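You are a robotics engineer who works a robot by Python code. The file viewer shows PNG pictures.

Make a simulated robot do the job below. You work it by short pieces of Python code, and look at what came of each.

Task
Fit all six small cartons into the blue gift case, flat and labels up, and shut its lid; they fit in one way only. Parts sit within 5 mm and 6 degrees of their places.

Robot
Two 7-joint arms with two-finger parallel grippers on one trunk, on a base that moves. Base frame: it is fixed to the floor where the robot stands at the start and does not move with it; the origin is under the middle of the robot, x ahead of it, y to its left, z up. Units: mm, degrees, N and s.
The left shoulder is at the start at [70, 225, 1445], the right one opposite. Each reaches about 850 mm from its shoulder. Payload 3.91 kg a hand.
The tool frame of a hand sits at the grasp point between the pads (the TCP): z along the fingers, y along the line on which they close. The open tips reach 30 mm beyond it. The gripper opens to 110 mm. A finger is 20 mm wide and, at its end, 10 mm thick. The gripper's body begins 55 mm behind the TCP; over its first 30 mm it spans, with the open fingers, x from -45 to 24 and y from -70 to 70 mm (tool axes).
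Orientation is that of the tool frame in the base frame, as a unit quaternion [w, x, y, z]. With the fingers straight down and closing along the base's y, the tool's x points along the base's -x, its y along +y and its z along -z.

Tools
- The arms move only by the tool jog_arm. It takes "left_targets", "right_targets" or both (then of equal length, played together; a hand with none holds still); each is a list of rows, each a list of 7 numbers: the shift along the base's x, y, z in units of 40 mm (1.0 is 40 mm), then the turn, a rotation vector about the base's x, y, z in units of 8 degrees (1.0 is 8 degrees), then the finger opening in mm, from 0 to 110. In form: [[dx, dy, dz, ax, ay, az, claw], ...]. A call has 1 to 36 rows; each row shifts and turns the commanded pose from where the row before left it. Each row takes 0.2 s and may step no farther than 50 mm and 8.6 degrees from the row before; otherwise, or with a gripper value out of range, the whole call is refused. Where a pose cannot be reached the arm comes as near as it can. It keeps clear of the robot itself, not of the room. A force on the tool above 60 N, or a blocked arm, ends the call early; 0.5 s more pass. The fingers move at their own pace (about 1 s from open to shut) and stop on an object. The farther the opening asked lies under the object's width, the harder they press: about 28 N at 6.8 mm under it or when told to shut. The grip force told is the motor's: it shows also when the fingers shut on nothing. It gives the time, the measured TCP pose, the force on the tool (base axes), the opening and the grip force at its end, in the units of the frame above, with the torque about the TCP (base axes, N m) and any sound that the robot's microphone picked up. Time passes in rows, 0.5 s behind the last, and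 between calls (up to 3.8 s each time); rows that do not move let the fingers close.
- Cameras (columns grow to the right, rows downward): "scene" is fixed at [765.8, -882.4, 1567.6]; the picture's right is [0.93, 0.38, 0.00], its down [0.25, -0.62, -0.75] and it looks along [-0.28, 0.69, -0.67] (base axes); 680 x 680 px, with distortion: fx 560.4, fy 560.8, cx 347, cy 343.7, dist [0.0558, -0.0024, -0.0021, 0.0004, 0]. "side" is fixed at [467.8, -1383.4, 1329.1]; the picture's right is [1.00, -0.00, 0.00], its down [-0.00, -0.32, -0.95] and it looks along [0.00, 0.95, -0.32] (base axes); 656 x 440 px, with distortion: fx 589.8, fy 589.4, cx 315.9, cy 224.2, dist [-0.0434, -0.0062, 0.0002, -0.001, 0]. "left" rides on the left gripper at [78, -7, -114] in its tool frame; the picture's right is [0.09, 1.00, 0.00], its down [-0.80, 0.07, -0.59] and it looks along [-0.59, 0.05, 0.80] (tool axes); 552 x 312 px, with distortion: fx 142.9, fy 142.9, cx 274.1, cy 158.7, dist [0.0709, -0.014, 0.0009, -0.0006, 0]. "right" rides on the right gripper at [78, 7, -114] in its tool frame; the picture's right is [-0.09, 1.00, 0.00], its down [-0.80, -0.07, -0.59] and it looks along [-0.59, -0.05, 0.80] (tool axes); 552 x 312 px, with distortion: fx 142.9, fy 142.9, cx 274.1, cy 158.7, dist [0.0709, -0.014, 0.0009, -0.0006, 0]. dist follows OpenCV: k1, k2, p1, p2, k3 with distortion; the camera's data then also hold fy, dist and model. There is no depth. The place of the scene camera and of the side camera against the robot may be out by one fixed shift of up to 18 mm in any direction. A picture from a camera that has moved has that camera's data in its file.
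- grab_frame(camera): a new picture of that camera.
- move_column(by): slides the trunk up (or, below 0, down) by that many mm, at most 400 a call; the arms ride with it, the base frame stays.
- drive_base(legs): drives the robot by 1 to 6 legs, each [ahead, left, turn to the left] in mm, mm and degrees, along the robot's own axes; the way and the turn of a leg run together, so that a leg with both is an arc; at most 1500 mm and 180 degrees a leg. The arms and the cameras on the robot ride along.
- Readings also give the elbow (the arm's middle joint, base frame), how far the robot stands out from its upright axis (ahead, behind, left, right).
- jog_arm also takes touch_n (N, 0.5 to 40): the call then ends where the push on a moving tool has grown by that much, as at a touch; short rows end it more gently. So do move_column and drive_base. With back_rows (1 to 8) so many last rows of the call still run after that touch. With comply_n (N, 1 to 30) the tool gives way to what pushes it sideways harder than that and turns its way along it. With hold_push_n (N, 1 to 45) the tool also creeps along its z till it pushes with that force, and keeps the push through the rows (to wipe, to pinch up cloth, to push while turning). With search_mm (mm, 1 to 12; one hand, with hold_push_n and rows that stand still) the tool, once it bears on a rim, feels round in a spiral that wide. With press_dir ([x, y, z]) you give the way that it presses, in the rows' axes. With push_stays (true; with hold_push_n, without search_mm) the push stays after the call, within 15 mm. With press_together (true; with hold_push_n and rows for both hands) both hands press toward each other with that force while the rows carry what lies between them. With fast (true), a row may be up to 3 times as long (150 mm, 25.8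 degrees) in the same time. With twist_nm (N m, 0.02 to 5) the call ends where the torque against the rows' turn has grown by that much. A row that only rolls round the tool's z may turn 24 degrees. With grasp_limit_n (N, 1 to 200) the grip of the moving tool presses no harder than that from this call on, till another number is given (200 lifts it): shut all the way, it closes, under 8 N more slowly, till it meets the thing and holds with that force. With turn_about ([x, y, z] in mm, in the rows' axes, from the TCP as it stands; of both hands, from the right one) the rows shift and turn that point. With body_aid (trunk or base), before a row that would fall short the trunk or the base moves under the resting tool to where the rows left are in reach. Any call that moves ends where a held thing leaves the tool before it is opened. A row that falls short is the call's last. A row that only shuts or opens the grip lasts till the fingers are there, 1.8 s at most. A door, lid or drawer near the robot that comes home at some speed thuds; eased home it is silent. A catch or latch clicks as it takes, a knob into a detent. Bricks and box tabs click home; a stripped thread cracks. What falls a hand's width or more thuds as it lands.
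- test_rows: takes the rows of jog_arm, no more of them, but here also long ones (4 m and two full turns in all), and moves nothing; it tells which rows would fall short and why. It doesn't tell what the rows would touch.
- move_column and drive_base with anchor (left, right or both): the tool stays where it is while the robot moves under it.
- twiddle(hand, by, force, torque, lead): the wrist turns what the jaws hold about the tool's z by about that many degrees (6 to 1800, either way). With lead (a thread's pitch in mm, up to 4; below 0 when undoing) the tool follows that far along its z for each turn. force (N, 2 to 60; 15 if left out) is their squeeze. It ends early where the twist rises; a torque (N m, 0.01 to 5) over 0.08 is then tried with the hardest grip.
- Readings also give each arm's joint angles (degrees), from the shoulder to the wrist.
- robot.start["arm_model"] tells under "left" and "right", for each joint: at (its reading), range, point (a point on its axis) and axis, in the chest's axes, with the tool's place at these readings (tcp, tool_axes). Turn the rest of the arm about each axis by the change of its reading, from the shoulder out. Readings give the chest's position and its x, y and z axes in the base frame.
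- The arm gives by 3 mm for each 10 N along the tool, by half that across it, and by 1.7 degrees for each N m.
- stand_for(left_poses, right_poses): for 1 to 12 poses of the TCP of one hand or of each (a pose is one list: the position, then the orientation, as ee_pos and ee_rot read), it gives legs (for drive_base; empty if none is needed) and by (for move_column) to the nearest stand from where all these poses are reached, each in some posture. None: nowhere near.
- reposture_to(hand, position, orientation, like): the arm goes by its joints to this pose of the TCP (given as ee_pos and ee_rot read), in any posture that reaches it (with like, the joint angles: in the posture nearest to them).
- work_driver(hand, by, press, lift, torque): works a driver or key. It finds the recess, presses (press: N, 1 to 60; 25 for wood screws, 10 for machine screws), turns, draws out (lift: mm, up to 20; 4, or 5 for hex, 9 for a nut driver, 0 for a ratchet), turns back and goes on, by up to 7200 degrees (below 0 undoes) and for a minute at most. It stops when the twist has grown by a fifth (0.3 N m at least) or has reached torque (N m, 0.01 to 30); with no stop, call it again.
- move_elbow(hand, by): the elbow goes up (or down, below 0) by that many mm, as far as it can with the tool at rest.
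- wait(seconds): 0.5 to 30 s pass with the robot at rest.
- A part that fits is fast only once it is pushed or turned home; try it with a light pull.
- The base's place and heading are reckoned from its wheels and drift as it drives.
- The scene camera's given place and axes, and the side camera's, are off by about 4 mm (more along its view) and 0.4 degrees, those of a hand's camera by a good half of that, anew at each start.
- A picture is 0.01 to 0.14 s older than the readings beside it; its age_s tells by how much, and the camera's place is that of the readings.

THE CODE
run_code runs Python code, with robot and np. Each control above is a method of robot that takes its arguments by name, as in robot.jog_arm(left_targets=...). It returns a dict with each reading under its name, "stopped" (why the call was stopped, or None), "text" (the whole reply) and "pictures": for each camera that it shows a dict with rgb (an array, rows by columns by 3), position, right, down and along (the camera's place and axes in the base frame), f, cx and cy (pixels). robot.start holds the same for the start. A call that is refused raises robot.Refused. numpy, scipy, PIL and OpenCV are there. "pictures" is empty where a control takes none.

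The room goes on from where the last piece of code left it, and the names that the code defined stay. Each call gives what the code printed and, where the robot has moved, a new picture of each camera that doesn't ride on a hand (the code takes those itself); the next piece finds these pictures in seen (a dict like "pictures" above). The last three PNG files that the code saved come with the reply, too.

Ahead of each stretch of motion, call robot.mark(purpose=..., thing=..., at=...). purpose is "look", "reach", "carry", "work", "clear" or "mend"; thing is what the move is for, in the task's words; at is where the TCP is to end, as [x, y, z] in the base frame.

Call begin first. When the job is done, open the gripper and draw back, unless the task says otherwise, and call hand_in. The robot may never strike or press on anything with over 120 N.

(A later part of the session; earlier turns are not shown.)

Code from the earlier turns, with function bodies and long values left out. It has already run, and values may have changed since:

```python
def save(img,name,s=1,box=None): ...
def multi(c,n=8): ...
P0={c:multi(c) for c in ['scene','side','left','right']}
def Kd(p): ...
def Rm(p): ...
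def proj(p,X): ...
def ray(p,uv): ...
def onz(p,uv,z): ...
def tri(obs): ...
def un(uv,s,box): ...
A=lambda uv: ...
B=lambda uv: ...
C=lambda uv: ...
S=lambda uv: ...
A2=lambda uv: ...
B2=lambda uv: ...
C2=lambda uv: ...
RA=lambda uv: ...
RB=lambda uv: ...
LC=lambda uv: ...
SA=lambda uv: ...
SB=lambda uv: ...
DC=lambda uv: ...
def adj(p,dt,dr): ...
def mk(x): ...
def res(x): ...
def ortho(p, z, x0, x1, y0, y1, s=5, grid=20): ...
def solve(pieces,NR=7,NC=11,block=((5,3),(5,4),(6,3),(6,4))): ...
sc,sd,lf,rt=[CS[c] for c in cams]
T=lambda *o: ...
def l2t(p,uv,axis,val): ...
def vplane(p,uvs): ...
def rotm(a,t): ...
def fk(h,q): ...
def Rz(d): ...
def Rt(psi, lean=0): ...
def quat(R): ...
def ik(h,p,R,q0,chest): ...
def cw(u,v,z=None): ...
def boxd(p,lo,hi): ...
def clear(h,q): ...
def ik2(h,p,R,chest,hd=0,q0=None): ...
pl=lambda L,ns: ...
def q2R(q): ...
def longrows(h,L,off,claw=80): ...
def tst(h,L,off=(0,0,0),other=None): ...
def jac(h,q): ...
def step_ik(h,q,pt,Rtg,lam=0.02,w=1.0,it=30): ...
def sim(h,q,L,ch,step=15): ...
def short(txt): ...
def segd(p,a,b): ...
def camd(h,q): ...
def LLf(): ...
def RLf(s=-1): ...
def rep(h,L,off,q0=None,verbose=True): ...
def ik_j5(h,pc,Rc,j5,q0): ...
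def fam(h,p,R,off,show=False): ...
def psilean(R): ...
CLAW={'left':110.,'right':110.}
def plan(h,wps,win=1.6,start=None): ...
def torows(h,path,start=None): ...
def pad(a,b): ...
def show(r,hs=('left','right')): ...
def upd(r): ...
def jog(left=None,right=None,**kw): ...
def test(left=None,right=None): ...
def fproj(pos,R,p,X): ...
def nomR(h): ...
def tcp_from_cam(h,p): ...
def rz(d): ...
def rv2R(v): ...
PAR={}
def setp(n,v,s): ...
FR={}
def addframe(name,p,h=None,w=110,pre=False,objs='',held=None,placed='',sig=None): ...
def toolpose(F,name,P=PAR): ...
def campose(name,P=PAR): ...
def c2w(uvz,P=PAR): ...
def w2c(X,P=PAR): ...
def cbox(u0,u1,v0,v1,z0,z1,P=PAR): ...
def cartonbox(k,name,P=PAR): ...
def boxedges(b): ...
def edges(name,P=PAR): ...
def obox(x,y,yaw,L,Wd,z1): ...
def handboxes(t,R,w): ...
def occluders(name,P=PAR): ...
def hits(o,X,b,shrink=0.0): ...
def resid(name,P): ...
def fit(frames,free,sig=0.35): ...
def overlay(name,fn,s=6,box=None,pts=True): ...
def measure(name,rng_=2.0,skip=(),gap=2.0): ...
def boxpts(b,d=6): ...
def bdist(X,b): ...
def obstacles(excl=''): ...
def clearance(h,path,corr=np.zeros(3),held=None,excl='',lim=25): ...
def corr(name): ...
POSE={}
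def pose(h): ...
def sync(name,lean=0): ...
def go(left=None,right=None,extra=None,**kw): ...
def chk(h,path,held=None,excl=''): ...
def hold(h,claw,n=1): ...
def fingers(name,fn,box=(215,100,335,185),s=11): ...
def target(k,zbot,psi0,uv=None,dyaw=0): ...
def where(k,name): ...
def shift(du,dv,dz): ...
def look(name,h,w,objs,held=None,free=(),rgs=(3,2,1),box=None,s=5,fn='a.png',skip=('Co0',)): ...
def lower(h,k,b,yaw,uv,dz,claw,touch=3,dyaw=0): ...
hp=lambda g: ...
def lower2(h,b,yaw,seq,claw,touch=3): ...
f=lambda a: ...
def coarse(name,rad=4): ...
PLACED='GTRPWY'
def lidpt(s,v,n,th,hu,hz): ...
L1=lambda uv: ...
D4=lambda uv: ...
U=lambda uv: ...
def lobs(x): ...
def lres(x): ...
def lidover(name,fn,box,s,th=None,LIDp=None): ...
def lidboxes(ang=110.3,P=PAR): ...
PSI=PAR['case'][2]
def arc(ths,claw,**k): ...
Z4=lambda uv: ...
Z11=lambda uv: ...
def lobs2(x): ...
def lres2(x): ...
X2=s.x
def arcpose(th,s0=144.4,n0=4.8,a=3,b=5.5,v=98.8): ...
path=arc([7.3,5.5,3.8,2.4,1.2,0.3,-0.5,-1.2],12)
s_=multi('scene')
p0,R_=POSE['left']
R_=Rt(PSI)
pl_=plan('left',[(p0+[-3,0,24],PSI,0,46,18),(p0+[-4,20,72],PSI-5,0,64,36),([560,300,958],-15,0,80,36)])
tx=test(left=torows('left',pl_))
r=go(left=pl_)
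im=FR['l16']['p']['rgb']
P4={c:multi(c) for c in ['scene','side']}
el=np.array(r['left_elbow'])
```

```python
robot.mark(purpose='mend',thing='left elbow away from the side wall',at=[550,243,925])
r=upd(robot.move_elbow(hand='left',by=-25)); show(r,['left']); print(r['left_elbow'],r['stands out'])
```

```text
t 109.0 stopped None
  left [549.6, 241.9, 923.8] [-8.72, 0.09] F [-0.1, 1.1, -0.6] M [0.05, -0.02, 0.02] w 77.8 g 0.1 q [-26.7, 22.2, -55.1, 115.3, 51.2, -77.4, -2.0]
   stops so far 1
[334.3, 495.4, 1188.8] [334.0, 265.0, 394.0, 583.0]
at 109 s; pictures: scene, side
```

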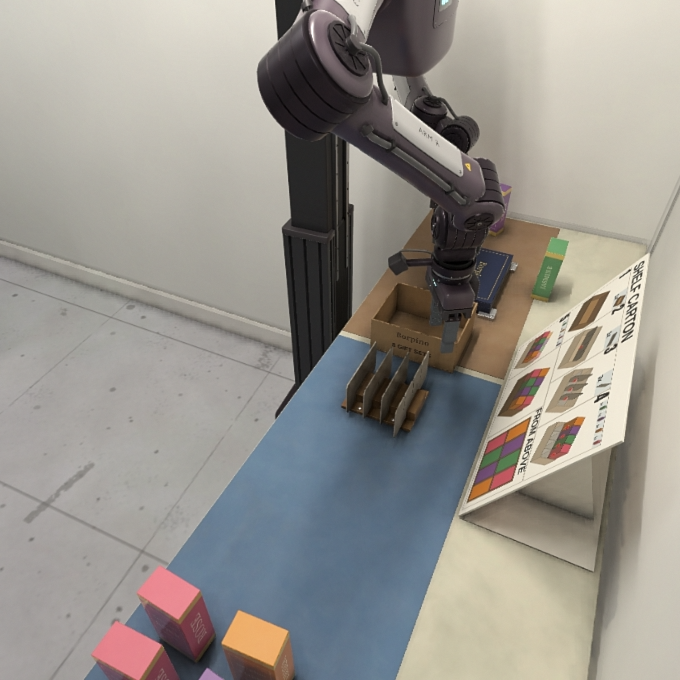

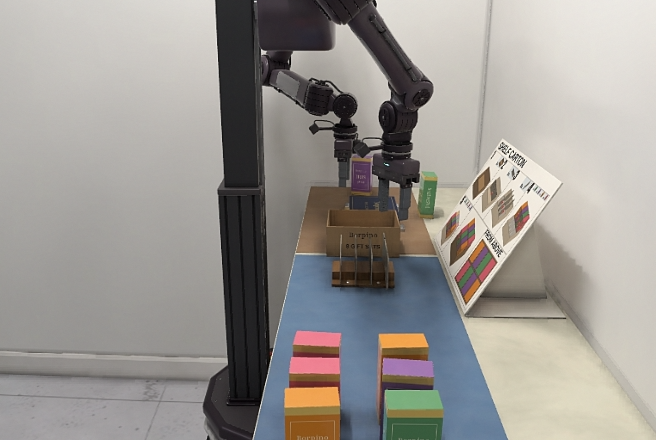

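```python
robot.mark(purpose='clear',thing='draw back from the gift case',at=[370,222,924])
r=upd(robot.drive_base(legs=[[-180,-20,0]])); show(r)
P5={c:multi(c) for c in ['scene','side']}
addframe('sc5',{**sc,'rgb':P5['scene']['rgb']},pre=True,placed=PLACED); PAR['fsc5']=PAR['fsc0'].copy()
LID=X2[:7].copy(); LID[2]=16.5; lidover('sc5','a.png',(420,230,540,330),10,th=0)
save(np.hstack([P0['scene']['rgb'],P5['scene']['rgb']]),'b.png',1.2)
d=np.abs(P0['scene']['rgb'].astype(int)-P5['scene']['rgb']).max(2); save(np.clip(d*4,0,255).astype(np.uint8),'c.png',1.5)
```

```text
t 111.1 stopped None
  left [369.6, 223.2, 923.4] [-8.72, -0.02] F [-0.4, 0.0, -0.4] M [0.03, 0.02, 0.01] w 77.8 g 0.1 q [-26.4, 22.3, -55.4, 115.2, 51.2, -77.5, -1.7]
  right [460.1, -159.0, 951.5] [30.13, 0.13] F [0.6, -0.9, -0.4] M [0.01, 0.02, 0.02] w 61.1 g 0.1 q [41.9, 77.3, -91.3, 117.7, -48.7, -29.0, 89.3]
   stops so far 1
at 111 s; pictures: scene, side, a.png, b.png, c.png
```

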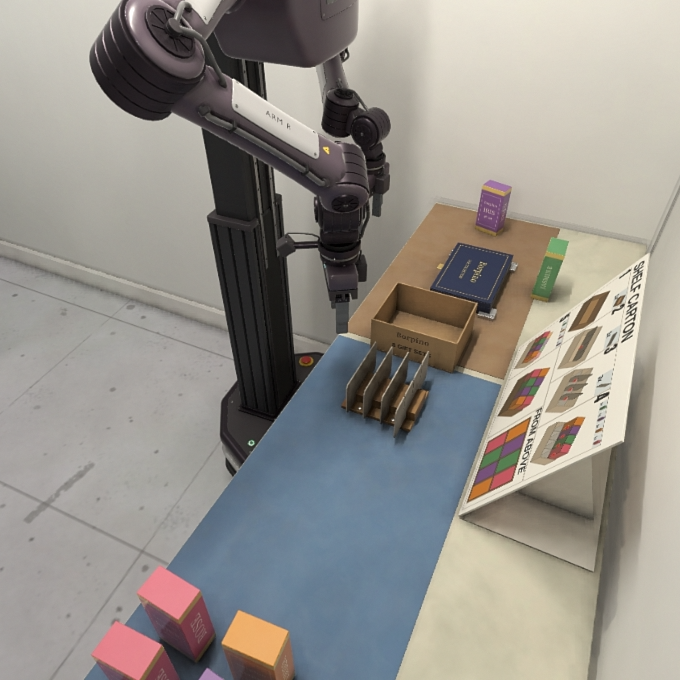

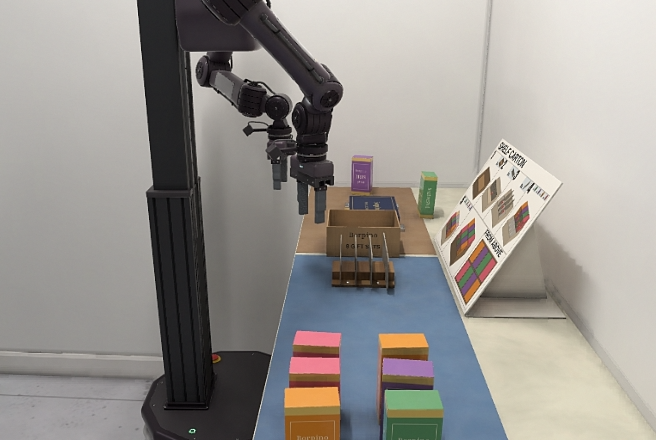

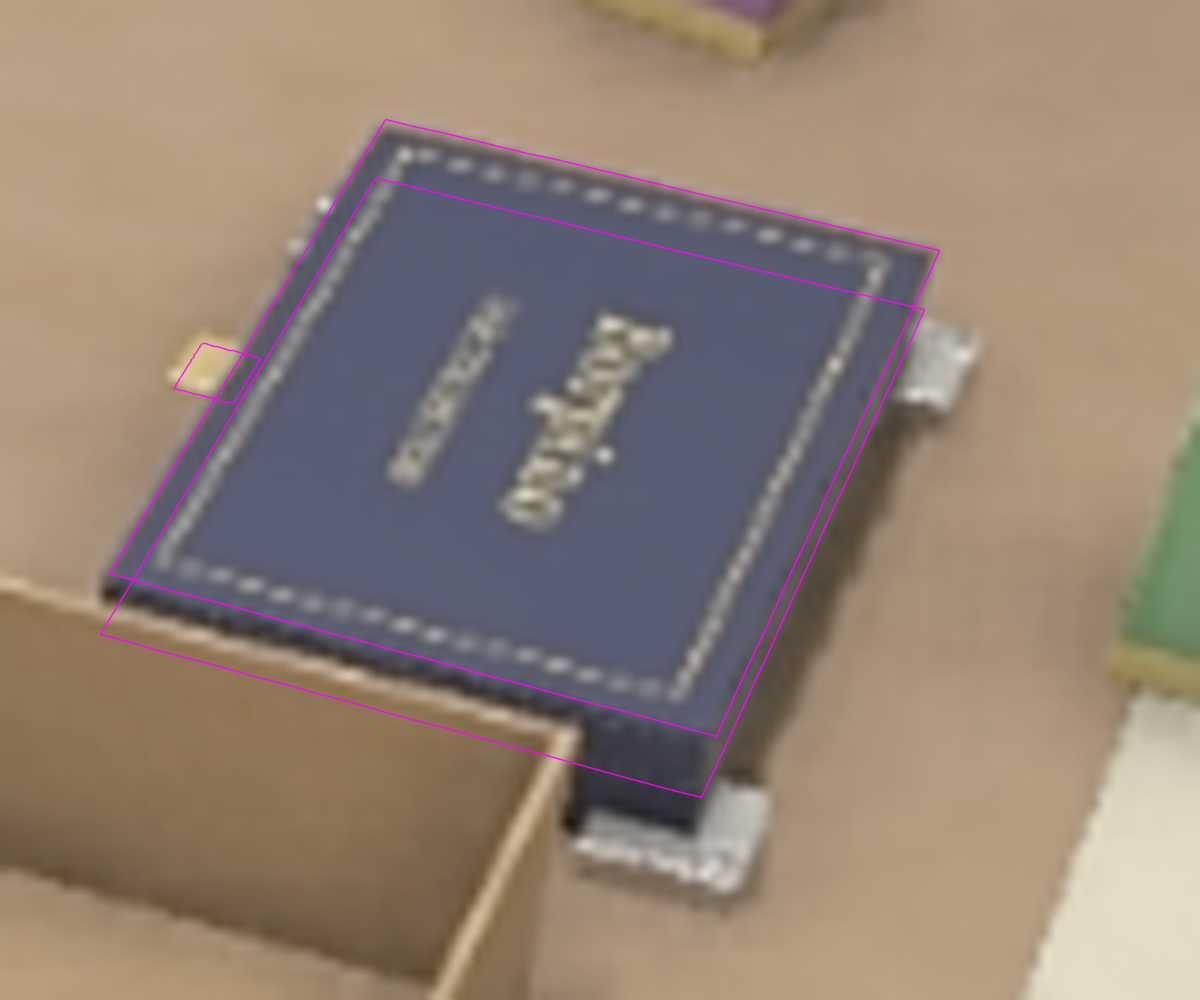

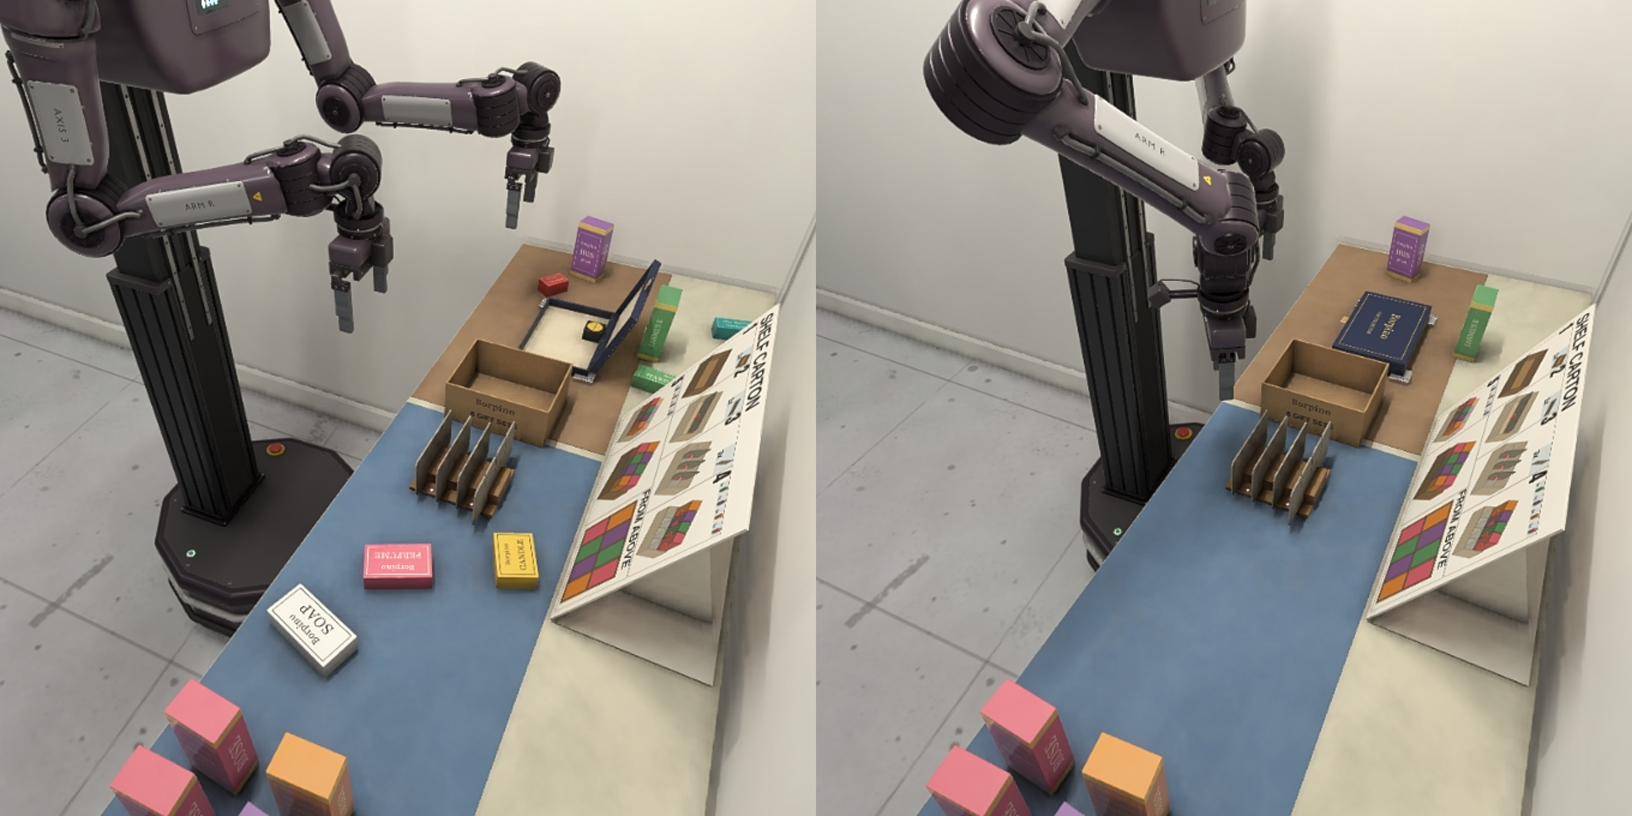

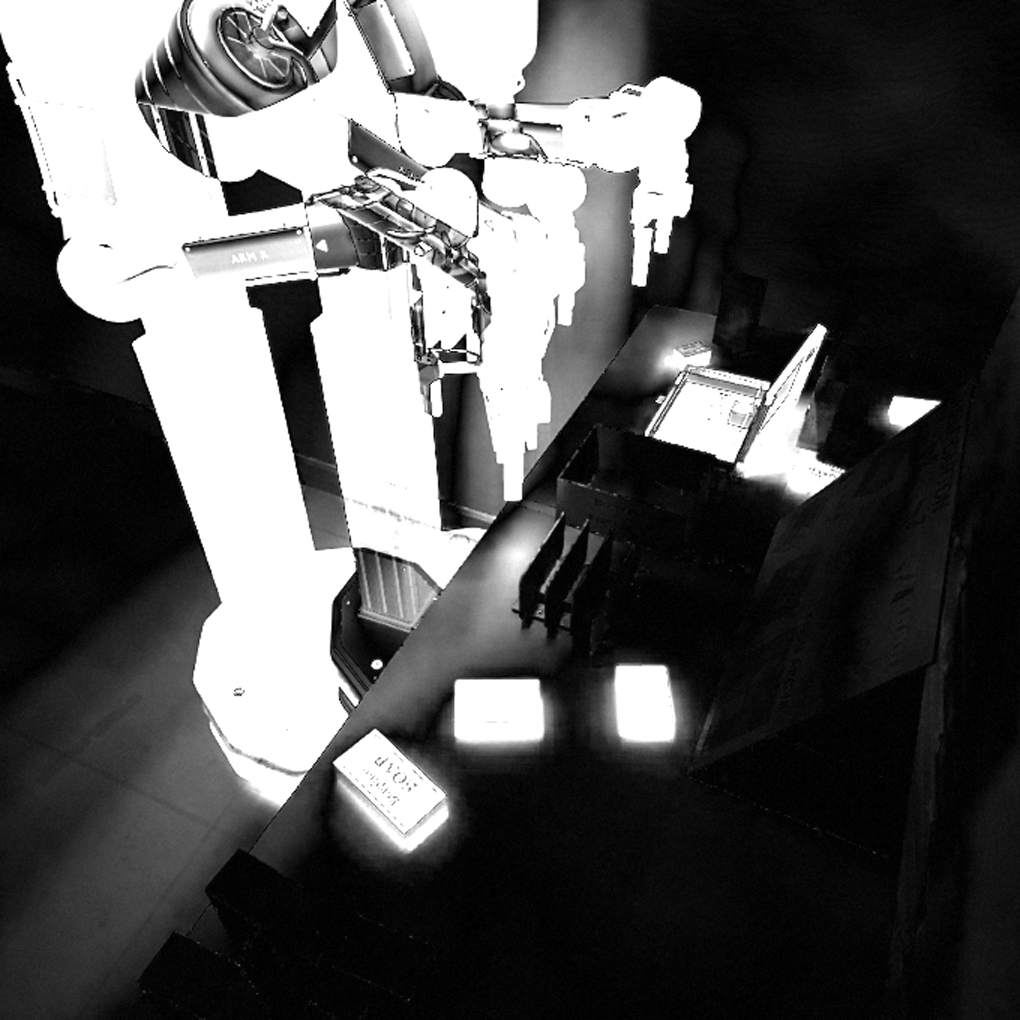

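Request:
hand_in()

```text
Handed in.
```

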